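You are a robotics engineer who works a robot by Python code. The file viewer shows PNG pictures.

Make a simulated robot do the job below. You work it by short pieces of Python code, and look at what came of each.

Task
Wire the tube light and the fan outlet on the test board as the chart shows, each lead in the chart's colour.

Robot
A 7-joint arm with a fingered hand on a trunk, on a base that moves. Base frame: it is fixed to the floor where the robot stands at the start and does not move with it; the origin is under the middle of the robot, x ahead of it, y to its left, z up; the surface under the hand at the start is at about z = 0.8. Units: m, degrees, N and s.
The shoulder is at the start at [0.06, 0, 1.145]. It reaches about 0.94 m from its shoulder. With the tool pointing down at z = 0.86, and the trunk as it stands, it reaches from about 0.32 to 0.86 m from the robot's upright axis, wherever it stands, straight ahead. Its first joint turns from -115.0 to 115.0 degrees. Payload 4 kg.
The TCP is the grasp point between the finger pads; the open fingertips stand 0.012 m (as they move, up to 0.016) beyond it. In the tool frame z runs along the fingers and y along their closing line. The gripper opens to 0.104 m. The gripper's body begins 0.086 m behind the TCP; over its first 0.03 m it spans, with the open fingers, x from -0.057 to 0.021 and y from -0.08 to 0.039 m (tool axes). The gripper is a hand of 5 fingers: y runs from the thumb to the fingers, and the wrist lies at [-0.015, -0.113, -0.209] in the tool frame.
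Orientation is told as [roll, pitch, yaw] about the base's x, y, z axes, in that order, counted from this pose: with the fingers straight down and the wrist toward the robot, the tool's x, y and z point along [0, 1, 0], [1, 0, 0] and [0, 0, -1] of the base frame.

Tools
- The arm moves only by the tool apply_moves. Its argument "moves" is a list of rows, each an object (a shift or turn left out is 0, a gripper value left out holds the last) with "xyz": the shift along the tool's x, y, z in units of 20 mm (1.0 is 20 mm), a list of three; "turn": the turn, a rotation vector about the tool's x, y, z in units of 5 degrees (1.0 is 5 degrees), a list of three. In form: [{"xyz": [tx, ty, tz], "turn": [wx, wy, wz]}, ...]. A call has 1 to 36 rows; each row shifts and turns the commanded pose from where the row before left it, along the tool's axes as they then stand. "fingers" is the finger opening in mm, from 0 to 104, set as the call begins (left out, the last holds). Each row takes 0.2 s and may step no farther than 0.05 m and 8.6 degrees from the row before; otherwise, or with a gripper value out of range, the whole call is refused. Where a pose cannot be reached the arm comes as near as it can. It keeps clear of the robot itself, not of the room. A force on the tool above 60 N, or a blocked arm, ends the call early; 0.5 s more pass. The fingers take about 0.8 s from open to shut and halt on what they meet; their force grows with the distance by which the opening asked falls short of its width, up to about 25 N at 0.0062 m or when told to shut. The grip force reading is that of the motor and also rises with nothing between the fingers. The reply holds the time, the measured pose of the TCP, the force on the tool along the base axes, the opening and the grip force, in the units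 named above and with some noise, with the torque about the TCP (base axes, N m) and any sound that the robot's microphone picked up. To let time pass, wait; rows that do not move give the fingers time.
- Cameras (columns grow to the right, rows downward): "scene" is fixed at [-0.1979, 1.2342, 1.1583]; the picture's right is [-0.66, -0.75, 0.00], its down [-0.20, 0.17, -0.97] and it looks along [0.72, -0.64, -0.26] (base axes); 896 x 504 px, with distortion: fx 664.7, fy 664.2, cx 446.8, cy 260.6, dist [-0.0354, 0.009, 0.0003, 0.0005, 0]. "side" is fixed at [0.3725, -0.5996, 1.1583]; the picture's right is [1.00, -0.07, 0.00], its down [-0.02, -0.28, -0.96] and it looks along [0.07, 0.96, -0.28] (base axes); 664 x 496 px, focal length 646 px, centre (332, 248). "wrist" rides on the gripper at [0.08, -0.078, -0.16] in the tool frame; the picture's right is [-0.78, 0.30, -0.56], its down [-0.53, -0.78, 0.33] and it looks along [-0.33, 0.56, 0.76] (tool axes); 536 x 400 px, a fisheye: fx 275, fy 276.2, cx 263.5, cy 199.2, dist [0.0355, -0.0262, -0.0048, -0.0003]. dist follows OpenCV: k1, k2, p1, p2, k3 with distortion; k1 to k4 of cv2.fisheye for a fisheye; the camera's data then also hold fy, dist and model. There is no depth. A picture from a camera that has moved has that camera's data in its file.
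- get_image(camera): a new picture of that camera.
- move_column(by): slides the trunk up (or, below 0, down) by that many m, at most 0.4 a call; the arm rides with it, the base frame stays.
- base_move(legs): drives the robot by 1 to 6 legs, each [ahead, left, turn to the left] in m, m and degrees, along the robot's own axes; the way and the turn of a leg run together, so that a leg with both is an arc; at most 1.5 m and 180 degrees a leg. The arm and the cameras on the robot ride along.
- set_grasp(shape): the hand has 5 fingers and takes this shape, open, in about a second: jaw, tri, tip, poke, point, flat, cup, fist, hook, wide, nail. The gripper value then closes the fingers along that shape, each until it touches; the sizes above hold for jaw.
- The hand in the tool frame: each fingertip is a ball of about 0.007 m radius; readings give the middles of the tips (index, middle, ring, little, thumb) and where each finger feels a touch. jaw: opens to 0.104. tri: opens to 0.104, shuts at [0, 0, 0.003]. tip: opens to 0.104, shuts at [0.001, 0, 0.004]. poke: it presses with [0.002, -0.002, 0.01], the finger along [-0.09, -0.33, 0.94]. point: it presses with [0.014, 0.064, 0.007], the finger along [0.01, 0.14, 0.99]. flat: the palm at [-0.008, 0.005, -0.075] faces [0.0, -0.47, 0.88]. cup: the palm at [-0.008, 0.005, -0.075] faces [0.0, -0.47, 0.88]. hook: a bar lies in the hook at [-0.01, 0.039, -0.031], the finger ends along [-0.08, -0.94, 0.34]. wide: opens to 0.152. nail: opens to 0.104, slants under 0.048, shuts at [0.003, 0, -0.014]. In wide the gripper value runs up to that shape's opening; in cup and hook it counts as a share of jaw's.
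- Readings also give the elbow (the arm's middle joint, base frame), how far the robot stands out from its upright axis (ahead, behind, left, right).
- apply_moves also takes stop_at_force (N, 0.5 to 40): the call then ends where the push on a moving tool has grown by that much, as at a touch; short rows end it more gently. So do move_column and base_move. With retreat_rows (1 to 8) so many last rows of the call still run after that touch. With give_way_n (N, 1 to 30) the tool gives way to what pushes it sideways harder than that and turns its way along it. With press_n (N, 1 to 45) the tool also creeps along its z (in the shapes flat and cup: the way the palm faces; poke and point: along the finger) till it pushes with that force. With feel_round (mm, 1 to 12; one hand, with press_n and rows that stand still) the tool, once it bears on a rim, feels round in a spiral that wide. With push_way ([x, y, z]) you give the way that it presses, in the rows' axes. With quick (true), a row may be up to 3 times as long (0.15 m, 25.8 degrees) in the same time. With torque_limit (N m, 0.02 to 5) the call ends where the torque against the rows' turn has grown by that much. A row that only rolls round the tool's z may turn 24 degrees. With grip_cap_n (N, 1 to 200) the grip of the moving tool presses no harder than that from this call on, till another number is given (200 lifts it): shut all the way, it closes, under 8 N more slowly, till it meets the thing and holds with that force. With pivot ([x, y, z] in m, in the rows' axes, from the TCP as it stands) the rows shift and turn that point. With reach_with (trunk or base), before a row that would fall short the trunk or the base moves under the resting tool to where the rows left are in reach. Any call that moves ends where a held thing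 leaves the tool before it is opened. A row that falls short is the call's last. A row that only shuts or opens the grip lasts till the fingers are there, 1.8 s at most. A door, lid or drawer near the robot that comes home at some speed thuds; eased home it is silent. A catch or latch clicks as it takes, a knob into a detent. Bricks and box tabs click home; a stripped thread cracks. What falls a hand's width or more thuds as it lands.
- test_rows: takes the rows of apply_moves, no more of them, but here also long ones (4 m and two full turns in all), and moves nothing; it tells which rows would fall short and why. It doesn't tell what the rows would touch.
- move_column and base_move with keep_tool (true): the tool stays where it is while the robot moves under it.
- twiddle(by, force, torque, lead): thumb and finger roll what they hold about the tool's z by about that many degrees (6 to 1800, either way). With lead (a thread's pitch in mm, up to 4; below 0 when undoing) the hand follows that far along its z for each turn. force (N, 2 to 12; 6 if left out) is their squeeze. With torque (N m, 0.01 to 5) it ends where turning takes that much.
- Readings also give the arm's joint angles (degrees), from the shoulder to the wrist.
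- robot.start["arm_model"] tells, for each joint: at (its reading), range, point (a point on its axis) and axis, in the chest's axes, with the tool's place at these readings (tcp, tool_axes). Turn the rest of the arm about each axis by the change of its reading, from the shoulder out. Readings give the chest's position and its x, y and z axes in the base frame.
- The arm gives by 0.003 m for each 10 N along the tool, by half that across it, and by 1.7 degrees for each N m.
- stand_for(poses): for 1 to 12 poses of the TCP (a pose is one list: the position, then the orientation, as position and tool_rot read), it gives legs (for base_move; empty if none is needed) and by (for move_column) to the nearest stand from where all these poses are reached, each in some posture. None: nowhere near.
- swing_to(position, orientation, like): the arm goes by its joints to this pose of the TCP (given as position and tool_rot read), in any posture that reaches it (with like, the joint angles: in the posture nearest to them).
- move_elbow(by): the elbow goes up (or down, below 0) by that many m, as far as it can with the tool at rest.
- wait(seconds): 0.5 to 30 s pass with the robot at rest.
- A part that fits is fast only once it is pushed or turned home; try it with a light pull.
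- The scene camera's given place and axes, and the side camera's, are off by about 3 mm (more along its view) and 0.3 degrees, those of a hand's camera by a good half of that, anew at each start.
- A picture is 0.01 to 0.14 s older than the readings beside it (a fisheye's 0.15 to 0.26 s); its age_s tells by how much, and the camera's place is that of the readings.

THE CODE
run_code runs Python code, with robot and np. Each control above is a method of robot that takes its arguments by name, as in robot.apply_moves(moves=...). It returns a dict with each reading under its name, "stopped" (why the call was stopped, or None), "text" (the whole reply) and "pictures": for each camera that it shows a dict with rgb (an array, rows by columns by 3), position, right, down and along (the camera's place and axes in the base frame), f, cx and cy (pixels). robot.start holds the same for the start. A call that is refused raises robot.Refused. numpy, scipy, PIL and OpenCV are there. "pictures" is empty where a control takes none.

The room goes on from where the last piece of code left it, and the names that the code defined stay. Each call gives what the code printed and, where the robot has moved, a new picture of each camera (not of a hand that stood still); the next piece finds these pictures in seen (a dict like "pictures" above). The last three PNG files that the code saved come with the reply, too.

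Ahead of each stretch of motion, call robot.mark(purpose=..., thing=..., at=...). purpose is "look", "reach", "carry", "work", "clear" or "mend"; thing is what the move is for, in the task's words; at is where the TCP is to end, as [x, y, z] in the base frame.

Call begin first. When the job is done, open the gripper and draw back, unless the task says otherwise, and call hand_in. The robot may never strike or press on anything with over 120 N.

Request:
begin()

```text
The code runs in /workdir/runs/start0.
t: 0.0
position: [0.4791, 0.035, 1.0523]
tool_rot: [-0.1, 0.0, 0.0]
wrist_force: [-0.1, 1.1, -0.5]
wrist_torque: [0.0, 0.0, 0.01]
finger_gap: 0.1035
grasp_force: 0.1
shape: jaw
fingertips: [[0.0058, 0.0589, 0.0038], [-0.0112, 0.06, 0.0042], [-0.0283, 0.0587, 0.0005], [-0.0424, 0.0564, -0.0191], [0.0006, -0.0594, 0.0025]]
joint angles: [-24.3, 7.3, -22.0, 124.3, 3.4, 11.9, 0.2]
elbow: [0.1024, 0.0171, 1.4929]
trunk travel left (down, up): [-0.725, 0.265]
robot x, y, heading: [-0.0011, -0.0001, -0.1]
stands out: [0.555, 0.276, 0.276, 0.276]
chest position: [0.0004, 0.0019, 1.1461]
chest axes: [[1.0, 0.0, -0.0009], [0.0, 1.0, -0.0008], [0.0009, 0.0008, 1.0]]
at 0 s; pictures: scene, wrist, side
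```

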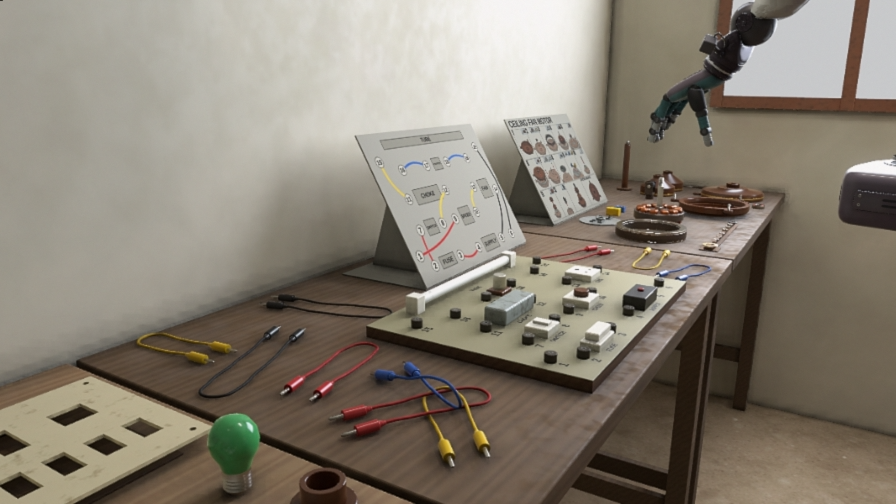

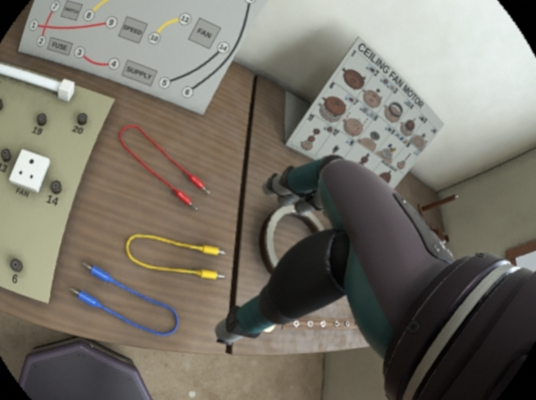

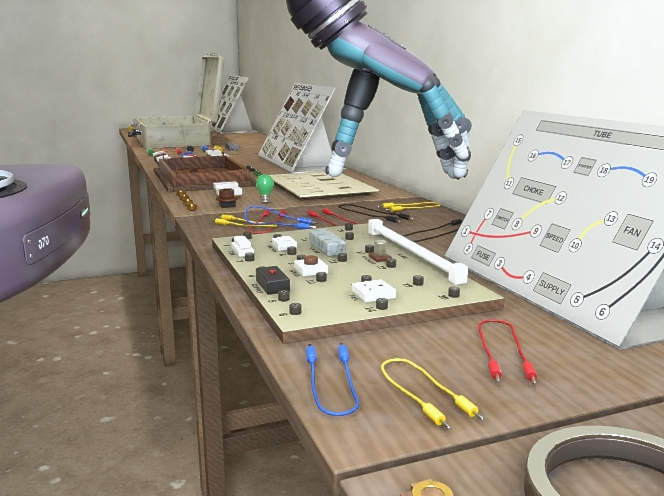

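```python
import numpy as np, cv2
from PIL import Image
s=robot.start
print(s.keys())
for k,v in s['pictures'].items():
    print(k,{a:(b if a!='rgb' else b.shape) for a,b in v.items()})
print(s['arm_model'])
def crop(p,box,sc,name):
    im=Image.fromarray(p['rgb']).crop(box)
    im=im.resize((int(im.width*sc),int(im.height*sc)),Image.LANCZOS); im.save(name)
P0=s['pictures']
crop(P0['side'],(430,95,664,355),4.5,'a.png')
crop(P0['scene'],(340,110,540,300),5.5,'b.png')
crop(P0['scene'],(350,230,720,400),4,'c.png')
```

```text
dict_keys(['stopped', 'text', 't', 'position', 'tool_rot', 'wrist_force', 'wrist_torque', 'finger_gap', 'grasp_force', 'shape', 'fingertips', 'joint angles', 'elbow', 'trunk travel left (down, up)', 'robot x, y, heading', 'stands out', 'chest position', 'chest axes', 'pictures', 'arm_model'])
scene {'position': array([-0.1979,  1.2342,  1.1583]), 'right': array([-0.6628, -0.7488,  0.    ]), 'down': array([-0.1957,  0.1732, -0.9653]), 'along': array([ 0.7228, -0.6398, -0.2613]), 'f': 664.7, 'cx': 446.8, 'cy': 260.6, 'fy': 664.2, 'dist': array([-0.0354,  0.009 ,  0.0003,  0.0005,  0.    ]), 'model': 'radial', 'age_s': 0.061, 'rgb': (504, 896, 3)}
wrist {'position': array([0.4026, 0.1148, 1.2126]), 'right': array([ 0.2948, -0.7758,  0.5579]), 'down': array([-0.7764, -0.5348, -0.3333]), 'along': array([ 0.5569, -0.3349, -0.76  ]), 'f': 275.0, 'cx': 263.5, 'cy': 199.2, 'fy': 276.2, 'dist': array([ 0.0355, -0.0262, -0.0048, -0.0003]), 'model': 'fisheye', 'age_s': 0.209, 'rgb': (400, 536, 3)}
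side {'position': array([ 0.3725, -0.5996,  1.1583]), 'right': array([ 0.9972, -0.0743,  0.    ]), 'down': array([-0.0212, -0.284 , -0.9586]), 'along': array([ 0.0712,  0.9559, -0.2848]), 'f': 645.7, 'cx': 332.0, 'cy': 248.0, 'age_s': 0.099, 'rgb': (496, 664, 3)}
{'at': [-24.29, 7.33, -22.03, 124.3, 3.43, 11.91, 0.22], 'range': [[-112.0, 112.0], [-18.0, 155.0], [-147.0, 147.0], [2.0, 152.0], [-164.0, 164.0], [-115.0, 115.0], [-172.0, 172.0]], 'point': [[0.0591, -0.0008, -0.0998], [0.059, -0.0009, 0.0002], [0.0711, 0.0046, 0.1043], [0.0994, 0.0172, 0.3474], [0.1839, 0.0173, 0.2739], [0.3636, 0.0175, 0.1177], [0.4058, 0.0176, 0.0619]], 'axis': [[0.0009, 0.0008, -1.0], [-0.4113, 0.9115, 0.0003], [0.1154, 0.0517, 0.992], [-0.0421, 0.998, -0.0471], [0.7548, 0.0009, -0.656], [-0.0029, 1.0, -0.002], [0.6031, 0.0001, -0.7977]], 'slides': [False, False, False, False, False, False, False], 'tcp': [0.4774, 0.0326, -0.0913], 'tool_axes': [[0.0001, 1.0, 0.0003], [1.0, -0.0001, 0.0016], [0.0016, 0.0003, -1.0]]}
at 0 s; pictures: a.png, b.png, c.png
```

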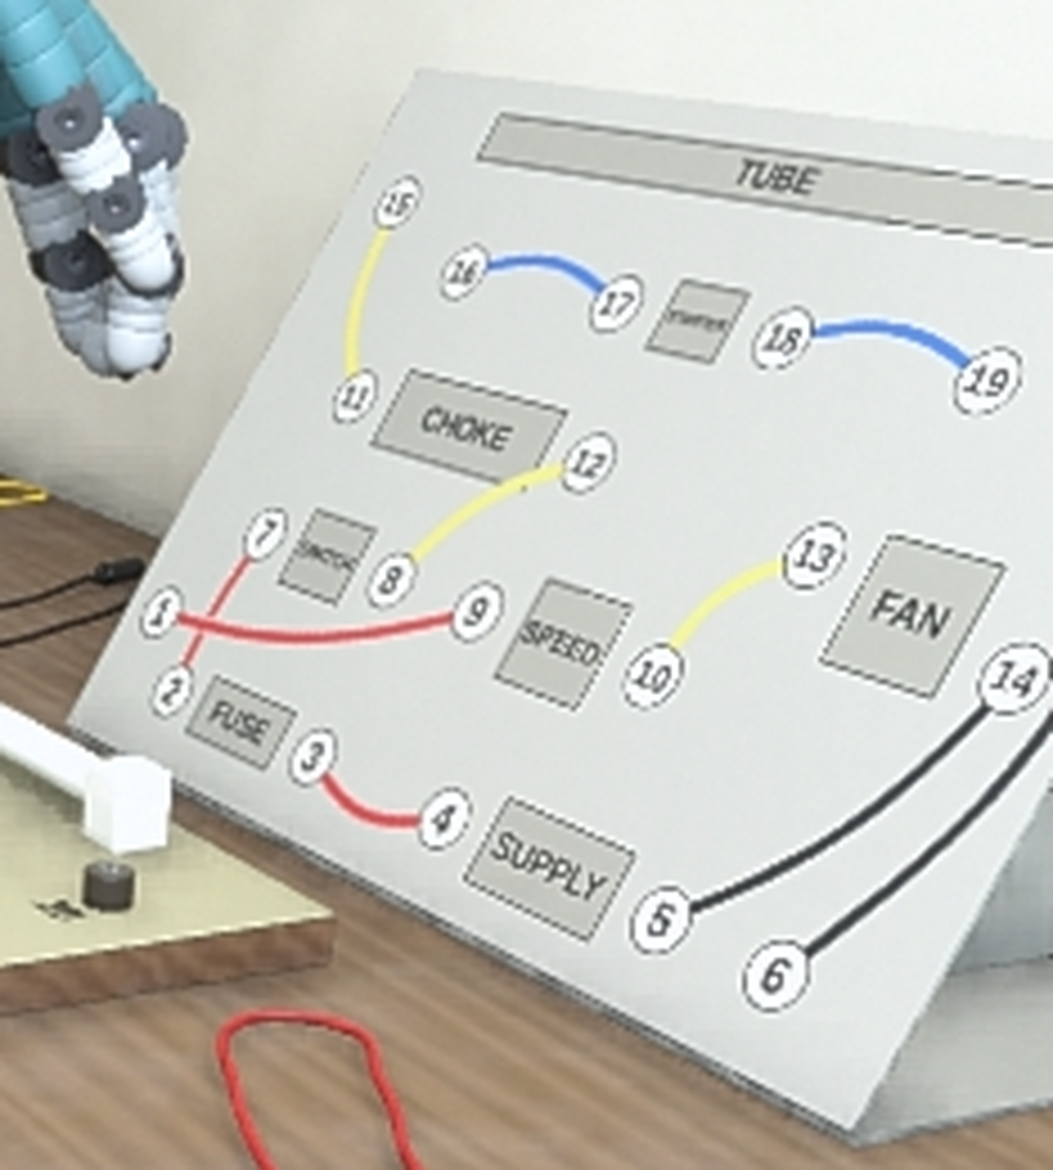

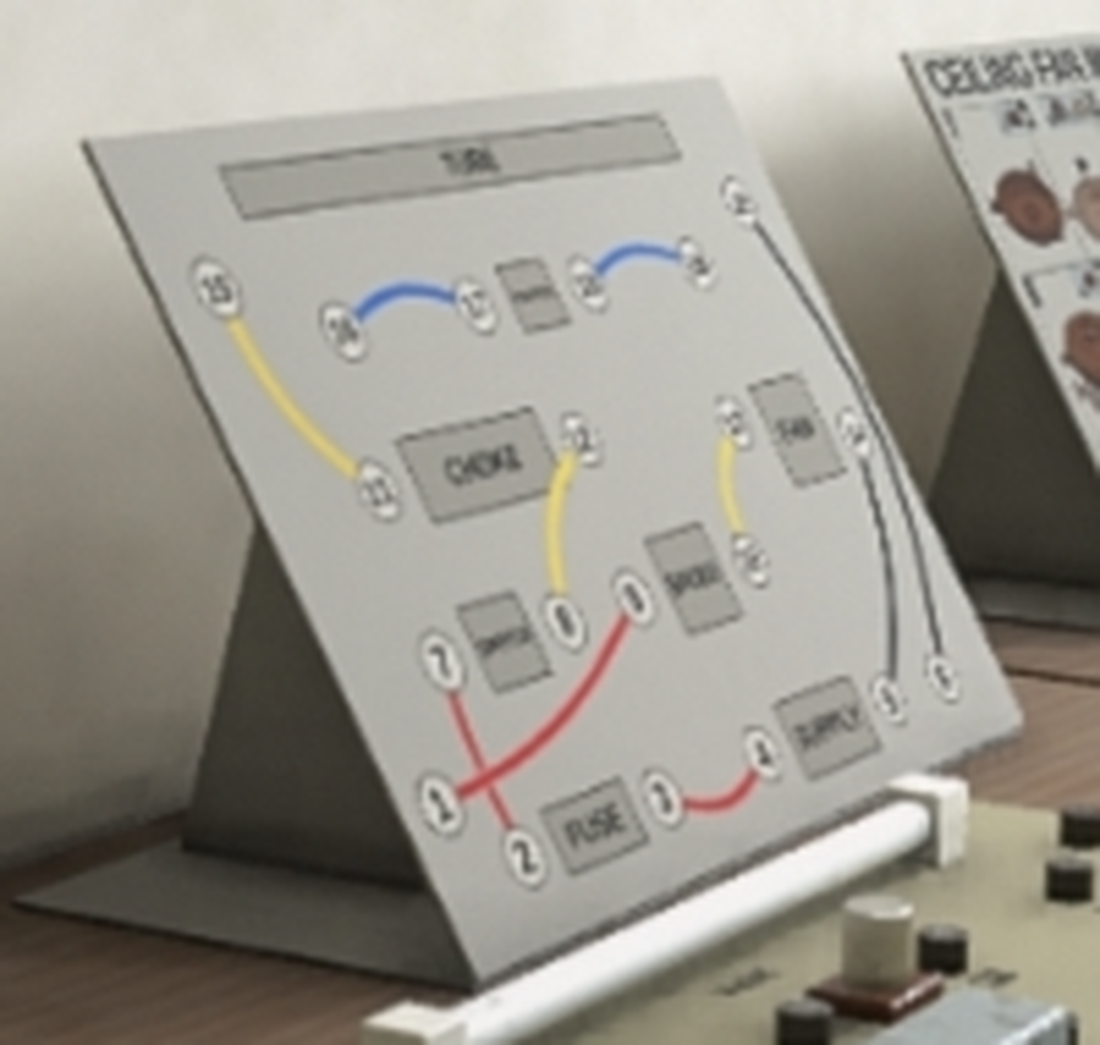

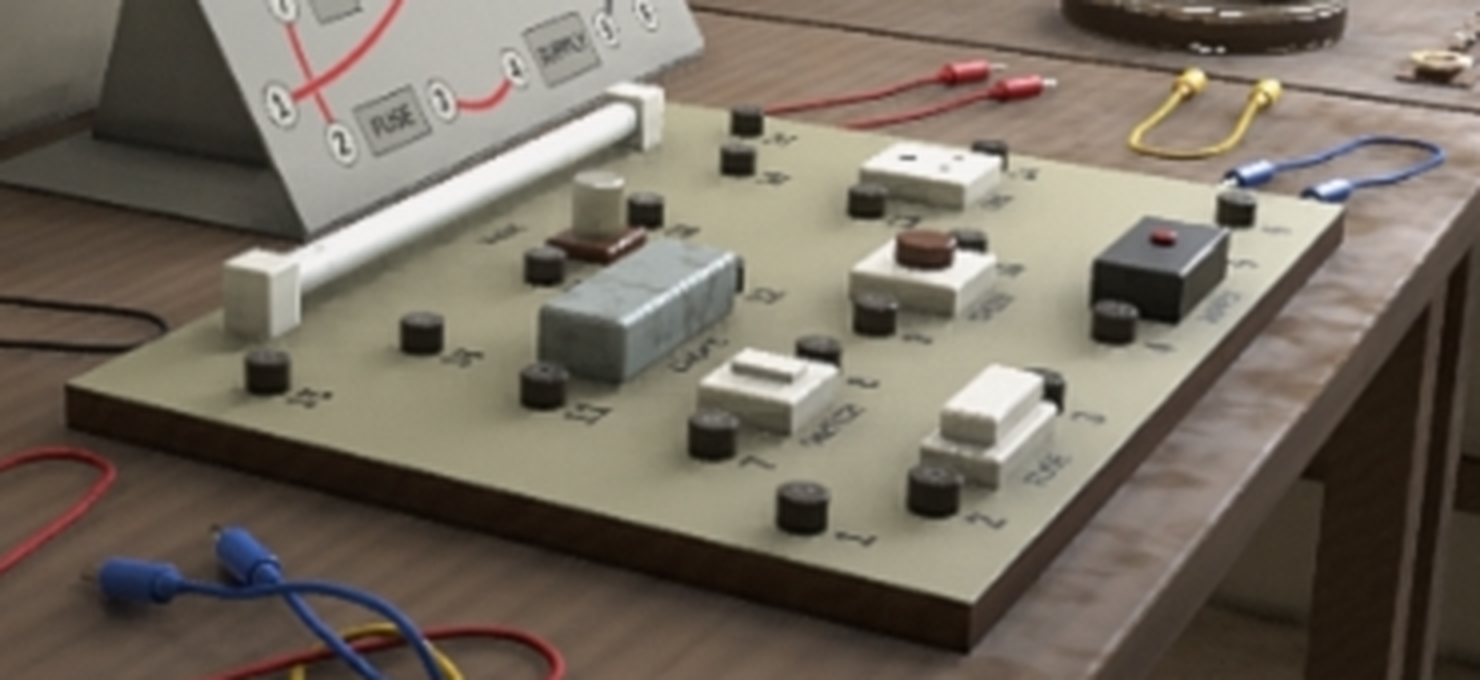

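```python
def grab(cam,n=6):
    ps=[robot.get_image(camera=cam)['pictures'][cam] for _ in range(n)]
    p=dict(ps[-1]); p['rgb']=np.clip(np.mean([q['rgb'].astype(float) for q in ps],0)+.5,0,255).astype(np.uint8)
    for k in ('position','right','down','along'): p[k]=np.mean([q[k] for q in ps],0)
    return p
def Rc(p):
    R=np.array([p['right'],p['down'],p['along']]); u,_,vt=np.linalg.svd(R); return u@vt
def Kc(p): return np.array([[p['f'],0,p['cx']],[0,p.get('fy',p['f']),p['cy']],[0,0,1.]])
def proj(p,X):
    X=np.atleast_2d(np.array(X,float)); c=(X-p['position'])@Rc(p).T
    if p.get('model')=='fisheye':
        r=np.hypot(c[:,0],c[:,1]); th=np.arctan2(r,c[:,2]); k=p['dist']
        td=th*(1+k[0]*th**2+k[1]*th**4+k[2]*th**6+k[3]*th**8); s=td/np.maximum(r,1e-12)
        return np.c_[p['f']*c[:,0]*s+p['cx'],p['fy']*c[:,1]*s+p['cy']]
    d=np.array(p.get('dist',np.zeros(5)),float)
    return cv2.projectPoints(c.reshape(-1,1,3),np.zeros(3),np.zeros(3),Kc(p),d)[0].reshape(-1,2)
def ray(p,uv):
    uv=np.array(uv,float).reshape(-1,1,2)
    if p.get('model')=='fisheye':
        m=(uv.reshape(-1,2)-[p['cx'],p['cy']])/[p['f'],p['fy']]; td=np.hypot(*m.T); th=td.copy(); k=p['dist']
        for _ in range(30): th=td/(1+k[0]*th**2+k[1]*th**4+k[2]*th**6+k[3]*th**8)
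        c=np.c_[m/np.maximum(td,1e-12)[:,None]*np.sin(th)[:,None],np.cos(th)]
    else:
        n=cv2.undistortPoints(uv,Kc(p),np.array(p.get('dist',np.zeros(5)),float)).reshape(-1,2)
        c=np.c_[n,np.ones(len(n))]
    d=c@Rc(p); return d/np.linalg.norm(d,axis=1)[:,None]
def onz(p,uv,z):
    d=ray(p,uv); return p['position']+d*((z-p['position'][2])/d[:,2])[:,None]
def tri(obs):
    A=np.zeros((3,3)); b=np.zeros(3)
    for p,uv in obs:
        d=ray(p,uv)[0]; M=np.eye(3)-np.outer(d,d); A+=M; b+=M@p['position']
    X=np.linalg.solve(A,b); return X,[np.round(proj(p,X)[0]-uv,2) for p,uv in obs]
from PIL import ImageDraw
def zoom(p,box,sc,name,pts=None,step=10,gam=1.0):
    x0,y0,x1,y1=box
    M=np.array([[sc,0,-sc*x0],[0,sc,-sc*y0]],float)
    a=cv2.warpAffine(p['rgb'],M,(int((x1-x0)*sc),int((y1-y0)*sc)),flags=cv2.INTER_CUBIC)
    a=(255*(a/255.)**gam).astype(np.uint8)
    im=Image.fromarray(a); d=ImageDraw.Draw(im)
    for x in range((x0//step+1)*step,x1,step):
        d.line([((x-x0)*sc,0),((x-x0)*sc,8)],fill=(255,0,255)); d.text(((x-x0)*sc+2,8),str(x),fill=(255,0,255))
    for y in range((y0//step+1)*step,y1,step):
        d.line([(0,(y-y0)*sc),(8,(y-y0)*sc)],fill=(255,0,255)); d.text((10,(y-y0)*sc-5),str(y),fill=(255,0,255))
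    if pts is not None:
        for u,v in pts:
            X,Y=(u-x0)*sc,(v-y0)*sc; d.line([(X-4,Y),(X+4,Y)],fill=(0,255,0)); d.line([(X,Y-4),(X,Y+4)],fill=(0,255,0))
    im.save(name)
def topview(p,xr,yr,z,res,name=None,pts=None,gam=1.0,step=0.05):
    xs=np.arange(xr[1],xr[0],-res); ys=np.arange(yr[1],yr[0],-res)
    XX,YY=np.meshgrid(xs,ys,indexing='ij'); W=np.c_[XX.ravel(),YY.ravel(),np.full(XX.size,z)]
    uv=proj(p,W).reshape(XX.shape+(2,)).astype(np.float32)
    a=cv2.remap(p['rgb'],uv[...,0],uv[...,1],cv2.INTER_CUBIC); a=(255*(a/255.)**gam).astype(np.uint8)
    if name is None: return a
    im=Image.fromarray(a); d=ImageDraw.Draw(im)
    for x in np.arange(np.ceil(xr[0]/step)*step,xr[1],step):
        Y=(xr[1]-x)/res; d.line([(0,Y),(10,Y)],fill=(255,0,255)); d.text((12,Y-5),'%.2f'%x,fill=(255,0,255))
    for y in np.arange(np.ceil(yr[0]/step)*step,yr[1],step):
        X=(yr[1]-y)/res; d.line([(X,0),(X,10)],fill=(255,0,255)); d.text((X+2,10),'%.2f'%y,fill=(255,0,255))
    if pts is not None:
        for q in pts:
            X,Y=(yr[1]-q[1])/res,(xr[1]-q[0])/res; d.line([(X-4,Y),(X+4,Y)],fill=(0,255,0)); d.line([(X,Y-4),(X,Y+4)],fill=(0,255,0))
    im.save(name)
np.set_printoptions(precision=4,suppress=True,linewidth=160)
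SC0=grab('scene',8); SI0=grab('side',8); WR0=grab('wrist',8)
zoom(SI0,(200,190,510,350),5,'a.png',gam=.8)
zoom(SC0,(360,240,700,400),4.6,'b.png',gam=.8)
topview(SC0,(0.25,1.0),(-0.15,1.05),0.803,0.0008,'c.png')
print(robot.get_image(camera='side')['t'] if 't' in robot.get_image(camera='side') else '')
```

```text
at 0 s; pictures: a.png, b.png, c.png
```

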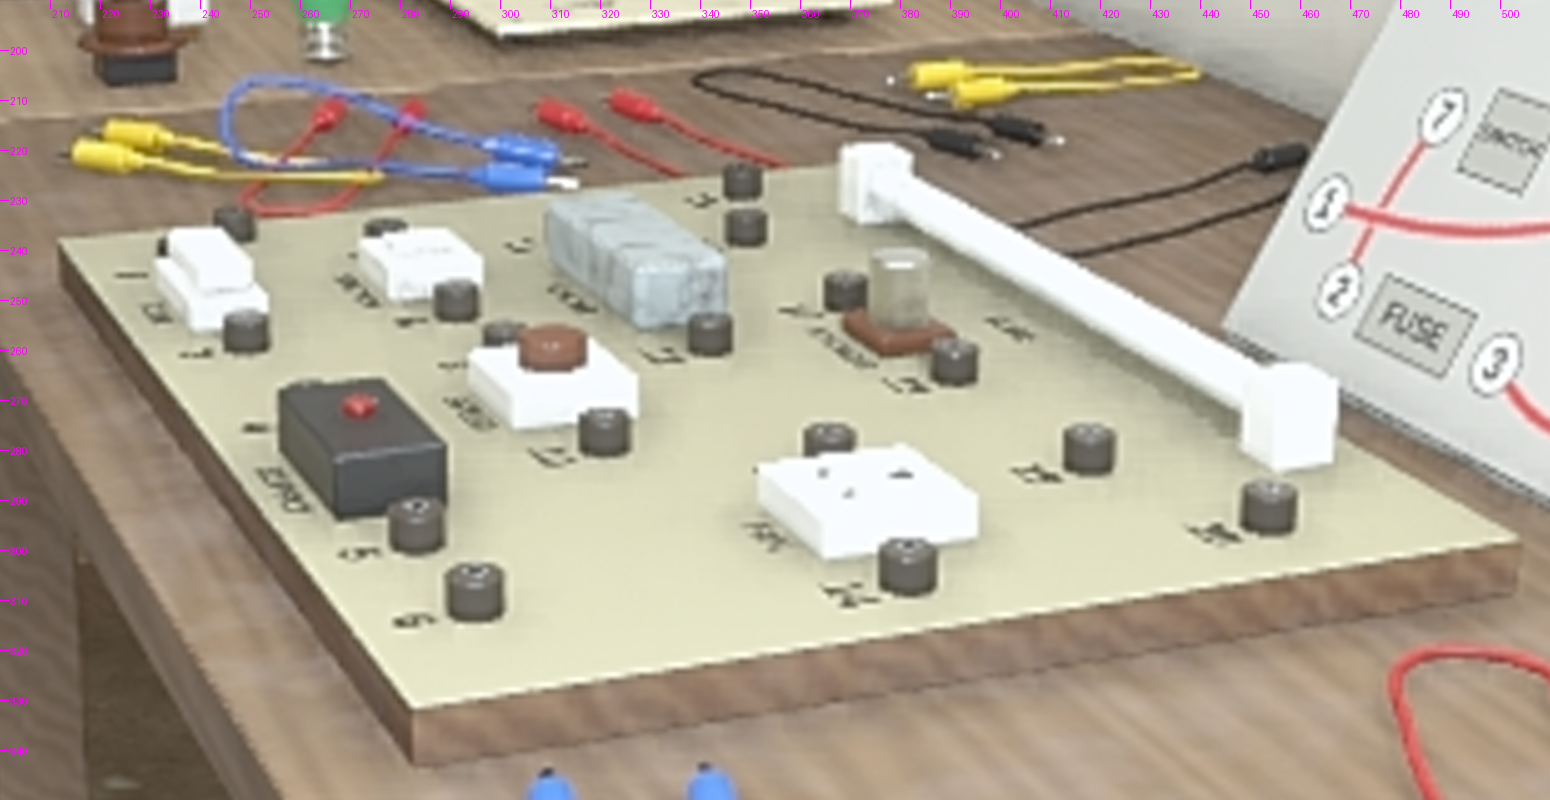

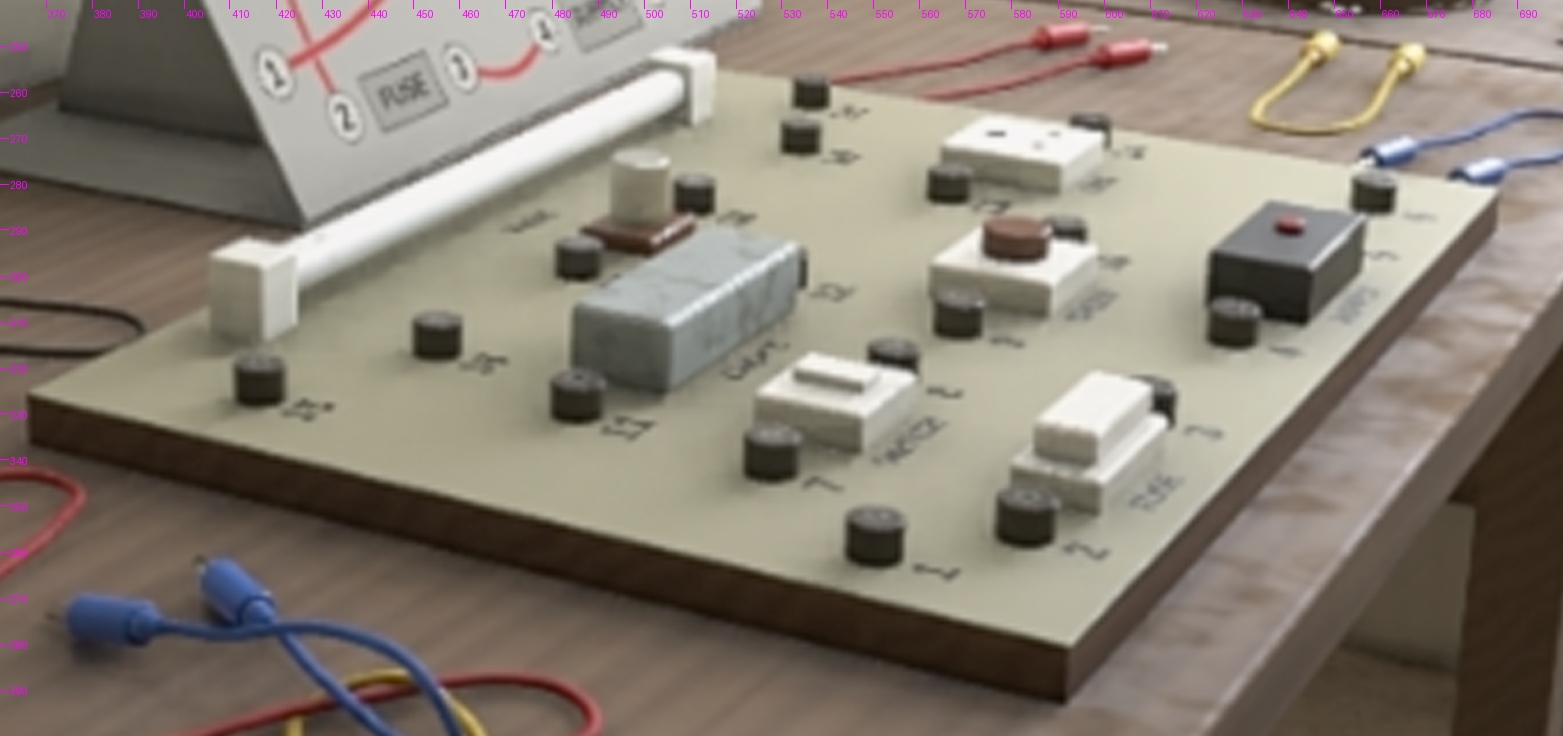

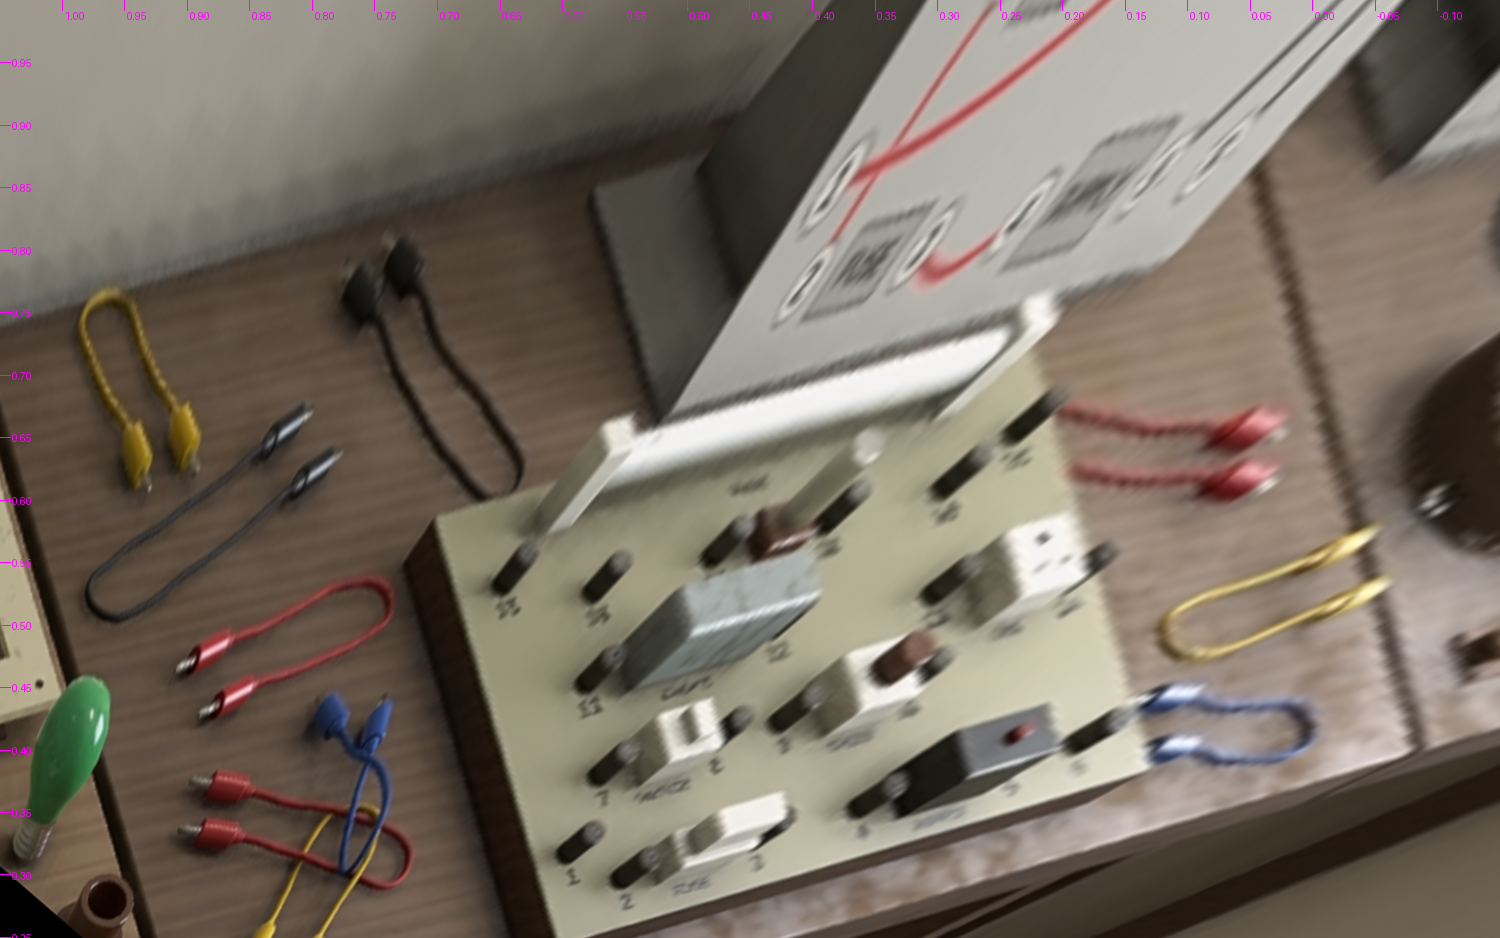

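```python
si={1:(234,213),3:(246,316),5:(417,505),6:(476,571),7:(386,225),8:(456,285),9:(505,328),10:(604,416),12:(710,319),13:(830,431),14:(908,546),15:(742,169),16:(746,214),17:(846,277),18:(955,346),19:(1089,431),20:(1270,488),'cA':(58,240),'cB':(413,711),'cBb':(414,767)}
sc={1:(875,517),2:(1027,497),3:(1152,384),4:(1234,305),6:(1374,177),7:(772,433),8:(894,347),9:(958,297),10:(1065,223),11:(577,377),13:(949,171),14:(1090,120),15:(260,362),16:(437,319),17:(578,243),18:(694,181),19:(801,124),20:(812,80),'cA':(1069,647),'cB':(1497,188),'cBb':(1497,218)}
si={k:np.array(v)/5+[200,190] for k,v in si.items()}; sc={k:np.array(v)/4.6+[360,240] for k,v in sc.items()}
for k in si:
    if k in sc: print(k,*tri([(SI0,si[k]),(SC0,sc[k])]))
zoom(WR0,(0,60,270,360),4.5,'a.png')
zoom(SI0,(290,310,550,440),6,'b.png')
zoom(SC0,(120,280,520,480),3.9,'c.png',gam=.75)
```

```text
1 [0.297  0.6227 0.8288] [array([-0.12,  0.12]), array([-0.18, -0.21])]
3 [0.3079 0.48   0.8296] [array([-0.52,  0.47]), array([-0.62, -0.62])]
6 [0.3826 0.2322 0.8299] [array([-0.76,  0.7 ]), array([-0.61, -0.58])]
7 [0.3563 0.5983 0.8295] [array([-0.08,  0.09]), array([-0.1 , -0.13])]
8 [0.3814 0.5132 0.8296] [array([-0.32,  0.38]), array([-0.38, -0.49])]
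9 [0.3978 0.4603 0.8297] [array([-0.2 ,  0.23]), array([-0.21, -0.27])]
10 [0.4259 0.3646 0.8291] [array([-0.44,  0.51]), array([-0.41, -0.51])]
13 [0.4951 0.3439 0.8293] [array([-0.48,  0.65]), array([-0.41, -0.6 ])]
14 [0.5042 0.2432 0.8291] [array([-0.74,  0.96]), array([-0.55, -0.76])]
15 [0.501  0.6734 0.8299] [array([ 0.  , -0.01]), array([0.01, 0.01])]
16 [0.4956 0.6042 0.8295] [array([-0.05,  0.08]), array([-0.06, -0.1 ])]
17 [0.5226 0.5134 0.8297] [array([-0.15,  0.24]), array([-0.15, -0.28])]
18 [0.5482 0.4274 0.8297] [array([-0.27,  0.43]), array([-0.25, -0.44])]
19 [0.5752 0.3367 0.8296] [array([-0.43,  0.68]), array([-0.34, -0.6 ])]
20 [0.6179 0.2812 0.8297] [array([-0.51,  0.83]), array([-0.35, -0.65])]
cA [0.2274 0.6291 0.8172] [array([-0.42,  0.32]), array([-0.67, -0.6 ])]
cB [0.3652 0.1702 0.8165] [array([-0.56,  0.44]), array([-0.42, -0.33])]
cBb [0.3656 0.1661 0.803 ] [array([-0.22,  0.17]), array([-0.16, -0.12])]
at 0 s; pictures: a.png, b.png, c.png
```

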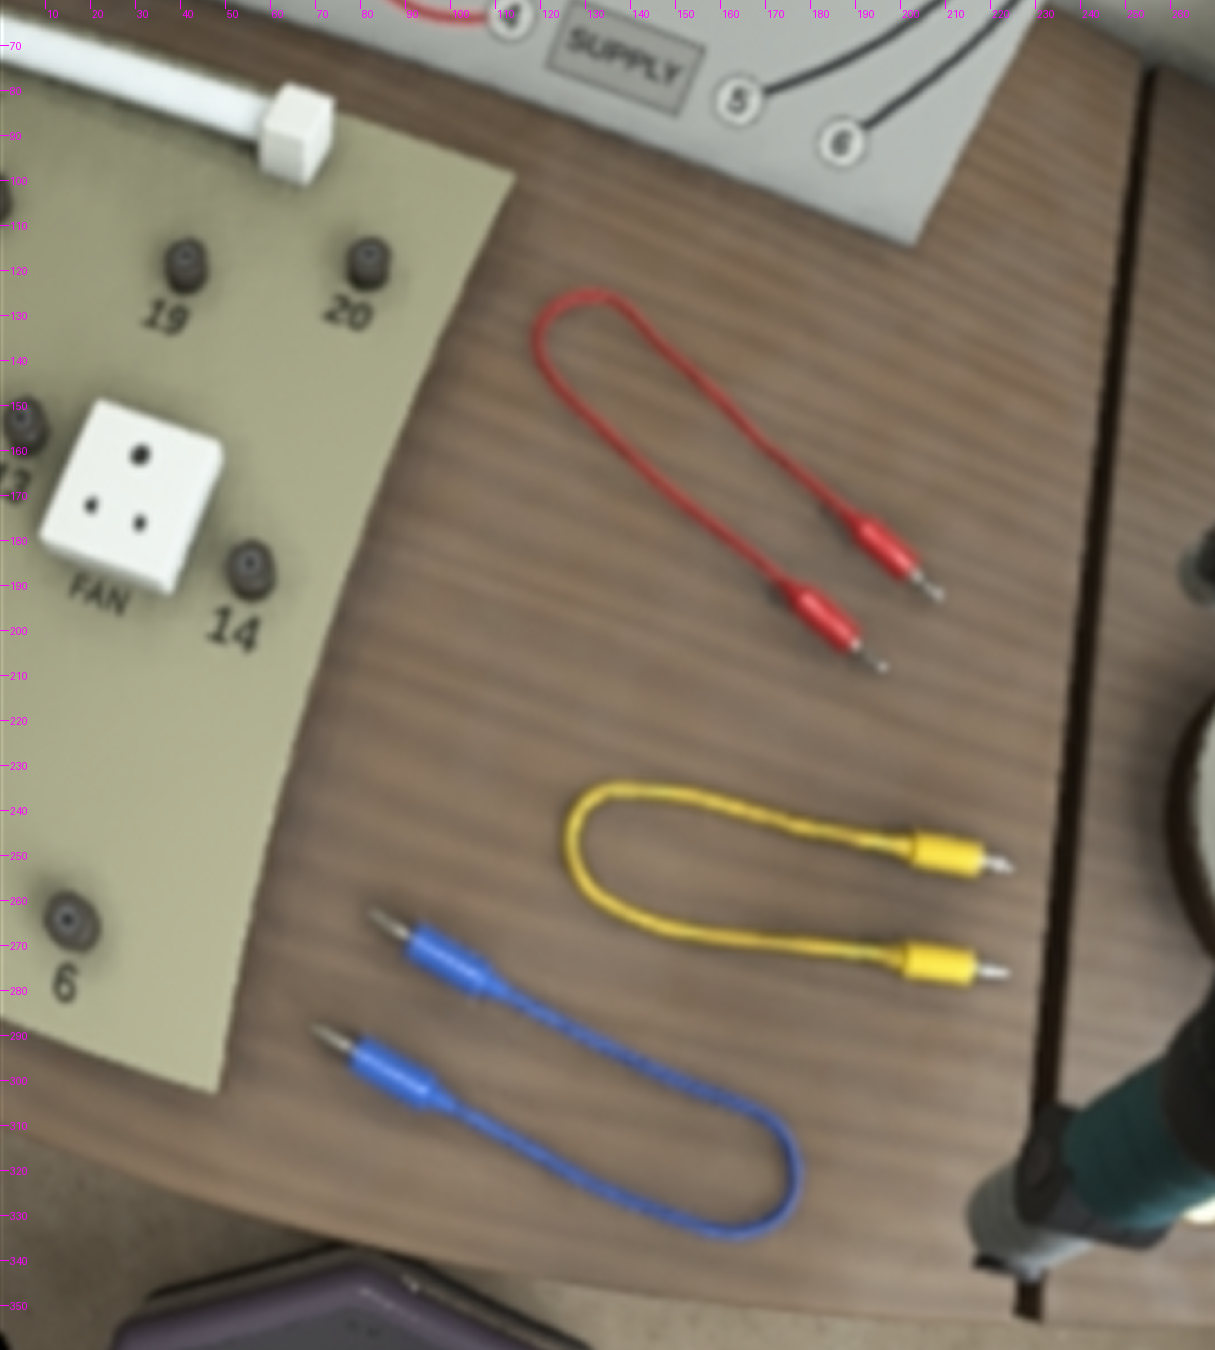

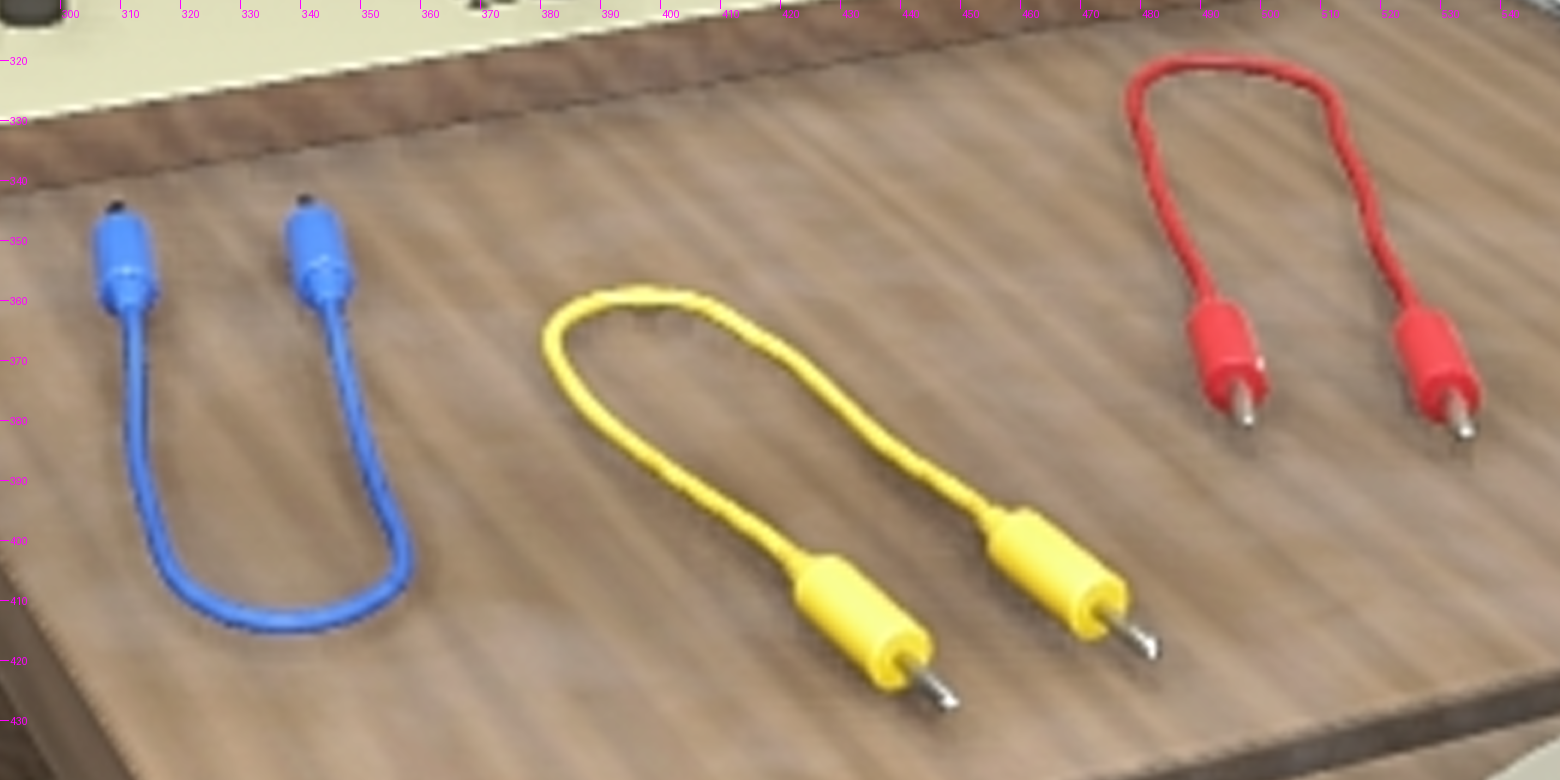

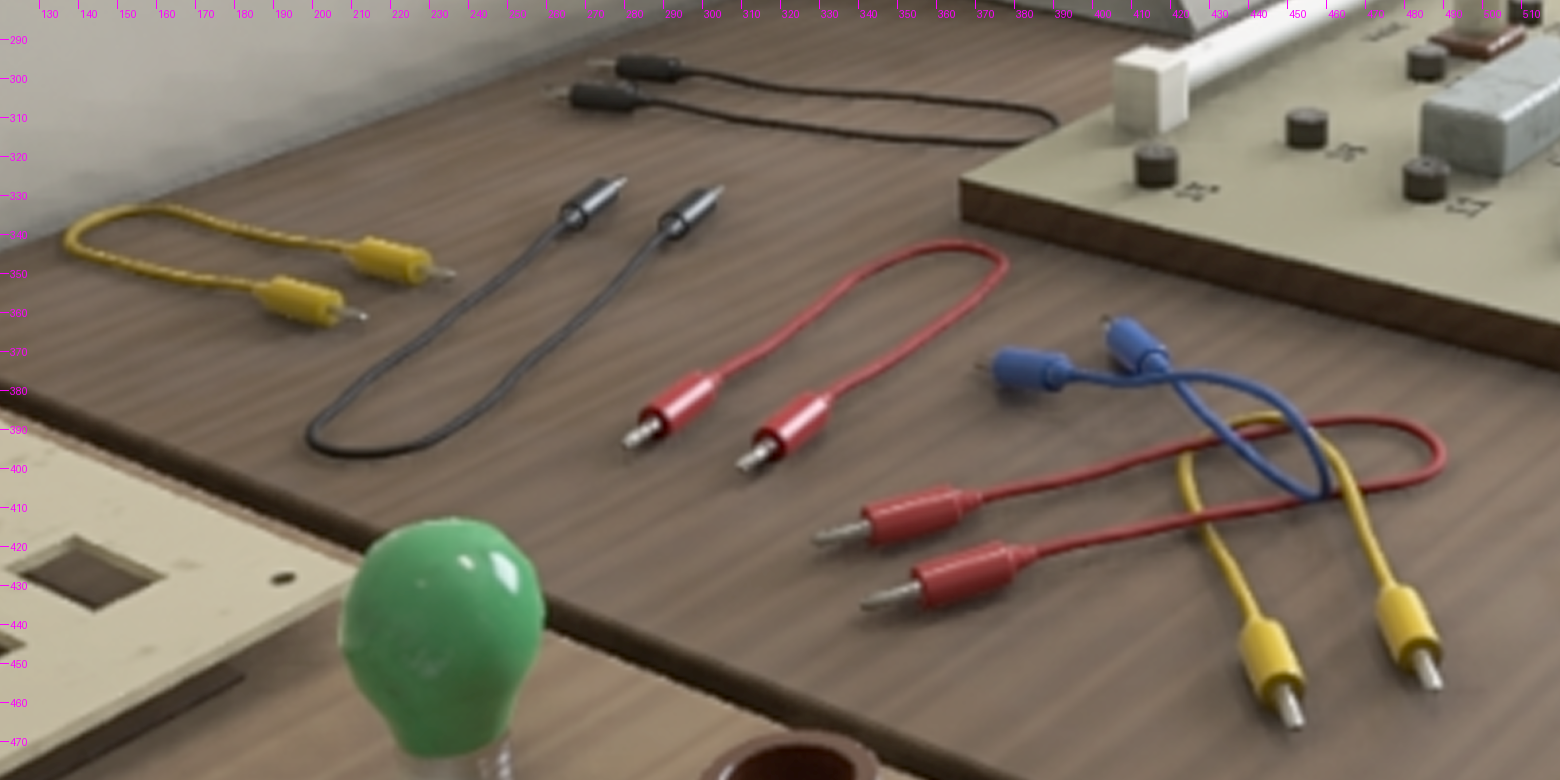

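```python
from scipy.optimize import least_squares
from scipy.spatial.transform import Rotation as Rot
wr={19:(187,257),20:(370,255),13:(22,417),14:(249,564),6:(67,920),'cB':(217,1092),'cC':(516,176),'R1a':(942,599),'R1b':(885,669),'Y1a':(1013,868),'Y1b':(1008,973),'B1a':(372,909),'B1b':(314,1027),'R1af':(911,570),'R1bf':(852,642),'Y1af':(982,861),'Y1bf':(974,969)}
wr={k:np.array(v)/4.5+[0,60] for k,v in wr.items()}
for k,v in {'R1a':(1467,434),'R1b':(1247,421),'Y1a':(1155,653),'Y1b':(953,704),'B1a':(304,200),'B1b':(116,207),'R1af':(1453,395),'R1bf':(1238,383),'Y1af':(1102,610),'Y1bf':(903,661)}.items(): si[k]=np.array(v)/6+[290,310]
for k,v in {'cC':(1518,541),'B2b':(579,184),'B2a':(586,162),'K2a':(1062,140),'K2b':(999,155),'Y2b':(887,79),'Y2a':(926,96),'Y3b':(58,152)}.items(): si[k]=np.array(v)/5+[200,190]
for k,v in {'B2a':(977,367),'B2b':(1104,318),'K2a':(625,178),'K2b':(722,187),'Y2a':(455,276),'Y2b':(366,317),'Y3b':(1436,686),'cD':(961,180)}.items(): sc[k]=np.array(v)/3.9+[120,280]
for k,v in {'R1a':(1110,29),'R1b':(1167,47)}.items(): sc[k]=np.array(v)/4.6+[360,240]
def pert(p,d):
    q=dict(p); R=Rc(p)@Rot.from_rotvec(d[3:]).as_matrix().T
    q['position']=p['position']+d[:3]; q['right'],q['down'],q['along']=R; return q
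cams=[SI0,SC0,WR0]; obs=[si,sc,wr]
keys=[k for k in set(list(si)+list(sc)+list(wr)) if sum(k in o for o in obs)>=2]
X0=np.array([tri([(c,o[k]) for c,o in zip(cams,obs) if k in o])[0] for k in keys])
def res(x):
    r=[]; X=x[18:].reshape(-1,3)
    for i,(c,o) in enumerate(zip(cams,obs)):
        d=x[6*i:6*i+6]; q=pert(c,d); s=.55 if i==2 else 1
        r+=list(d[:3]/(0.0025*s))+list(d[3:]/(np.radians(.25)*s))
        idx=[j for j,k in enumerate(keys) if k in o]
        w=np.array([0.25 if isinstance(keys[j],int) else 0.6 for j in idx])
        r+=list(((proj(q,X[idx])-np.array([o[keys[j]] for j in idx]))/w[:,None]).ravel())
    zs=np.array([X[j,2] for j,k in enumerate(keys) if isinstance(k,int)]); r+=list((zs-zs.mean())/0.0001)
    return np.array(r)
f=least_squares(res,np.r_[np.zeros(18),X0.ravel()],x_scale=1e-3)
print(f.cost,f.x[:18].reshape(3,6)); dSI,dSC,dWR=f.x[:18].reshape(3,6)
PT={k:v for k,v in zip(keys,f.x[18:].reshape(-1,3))}
for k in sorted(PT,key=str): print(k,PT[k])
SI=pert(SI0,dSI); SC=pert(SC0,dSC); WR=pert(WR0,dWR)
```

```text
20.937861575172825 [[ 0.0004 -0.0001 -0.0028  0.0018  0.0009  0.0009]
 [-0.0005 -0.0006 -0.0024 -0.0032  0.0008  0.0027]
 [ 0.      0.0002  0.0016  0.0009 -0.0007 -0.0022]]
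1 [0.2961 0.6241 0.829 ]
10 [0.4258 0.3655 0.829 ]
13 [0.495  0.3451 0.829 ]
14 [0.5045 0.2439 0.829 ]
15 [0.5002 0.6747 0.829 ]
16 [0.4949 0.6056 0.829 ]
17 [0.5222 0.5148 0.829 ]
18 [0.548  0.4288 0.829 ]
19 [0.5754 0.3377 0.829 ]
20 [0.6179 0.2829 0.829 ]
3 [0.3076 0.4807 0.829 ]
6 [0.3828 0.2328 0.8291]
7 [0.3557 0.5994 0.829 ]
8 [0.381  0.5143 0.829 ]
9 [0.3975 0.4613 0.829 ]
B1a [0.44   0.1552 0.8046]
B1b [0.3992 0.1539 0.8049]
B2a [0.4414 0.7969 0.8012]
B2b [0.4369 0.7483 0.8053]
K2a [0.6589 0.8069 0.806 ]
K2b [0.6262 0.7837 0.8059]
R1a [0.6468 0.0343 0.8055]
R1af [0.6508 0.0511 0.8045]
R1b [0.6076 0.0421 0.8056]
R1bf [0.6108 0.0579 0.805 ]
Y1a [ 0.5667 -0.0347  0.8044]
Y1af [ 0.5616 -0.0219  0.8054]
Y1b [ 0.529  -0.0479  0.8047]
Y1bf [ 0.5238 -0.0349  0.8051]
Y2a [0.6104 0.8973 0.8061]
Y2b [0.5968 0.9348 0.8061]
Y3b [0.2055 0.823  0.8043]
cA [0.2265 0.6298 0.8168]
cB [0.3658 0.1704 0.8162]
cBb [0.366  0.1658 0.8027]
cC [0.6895 0.2684 0.816 ]
at 0 s; pictures: none, as the robot has not moved
```

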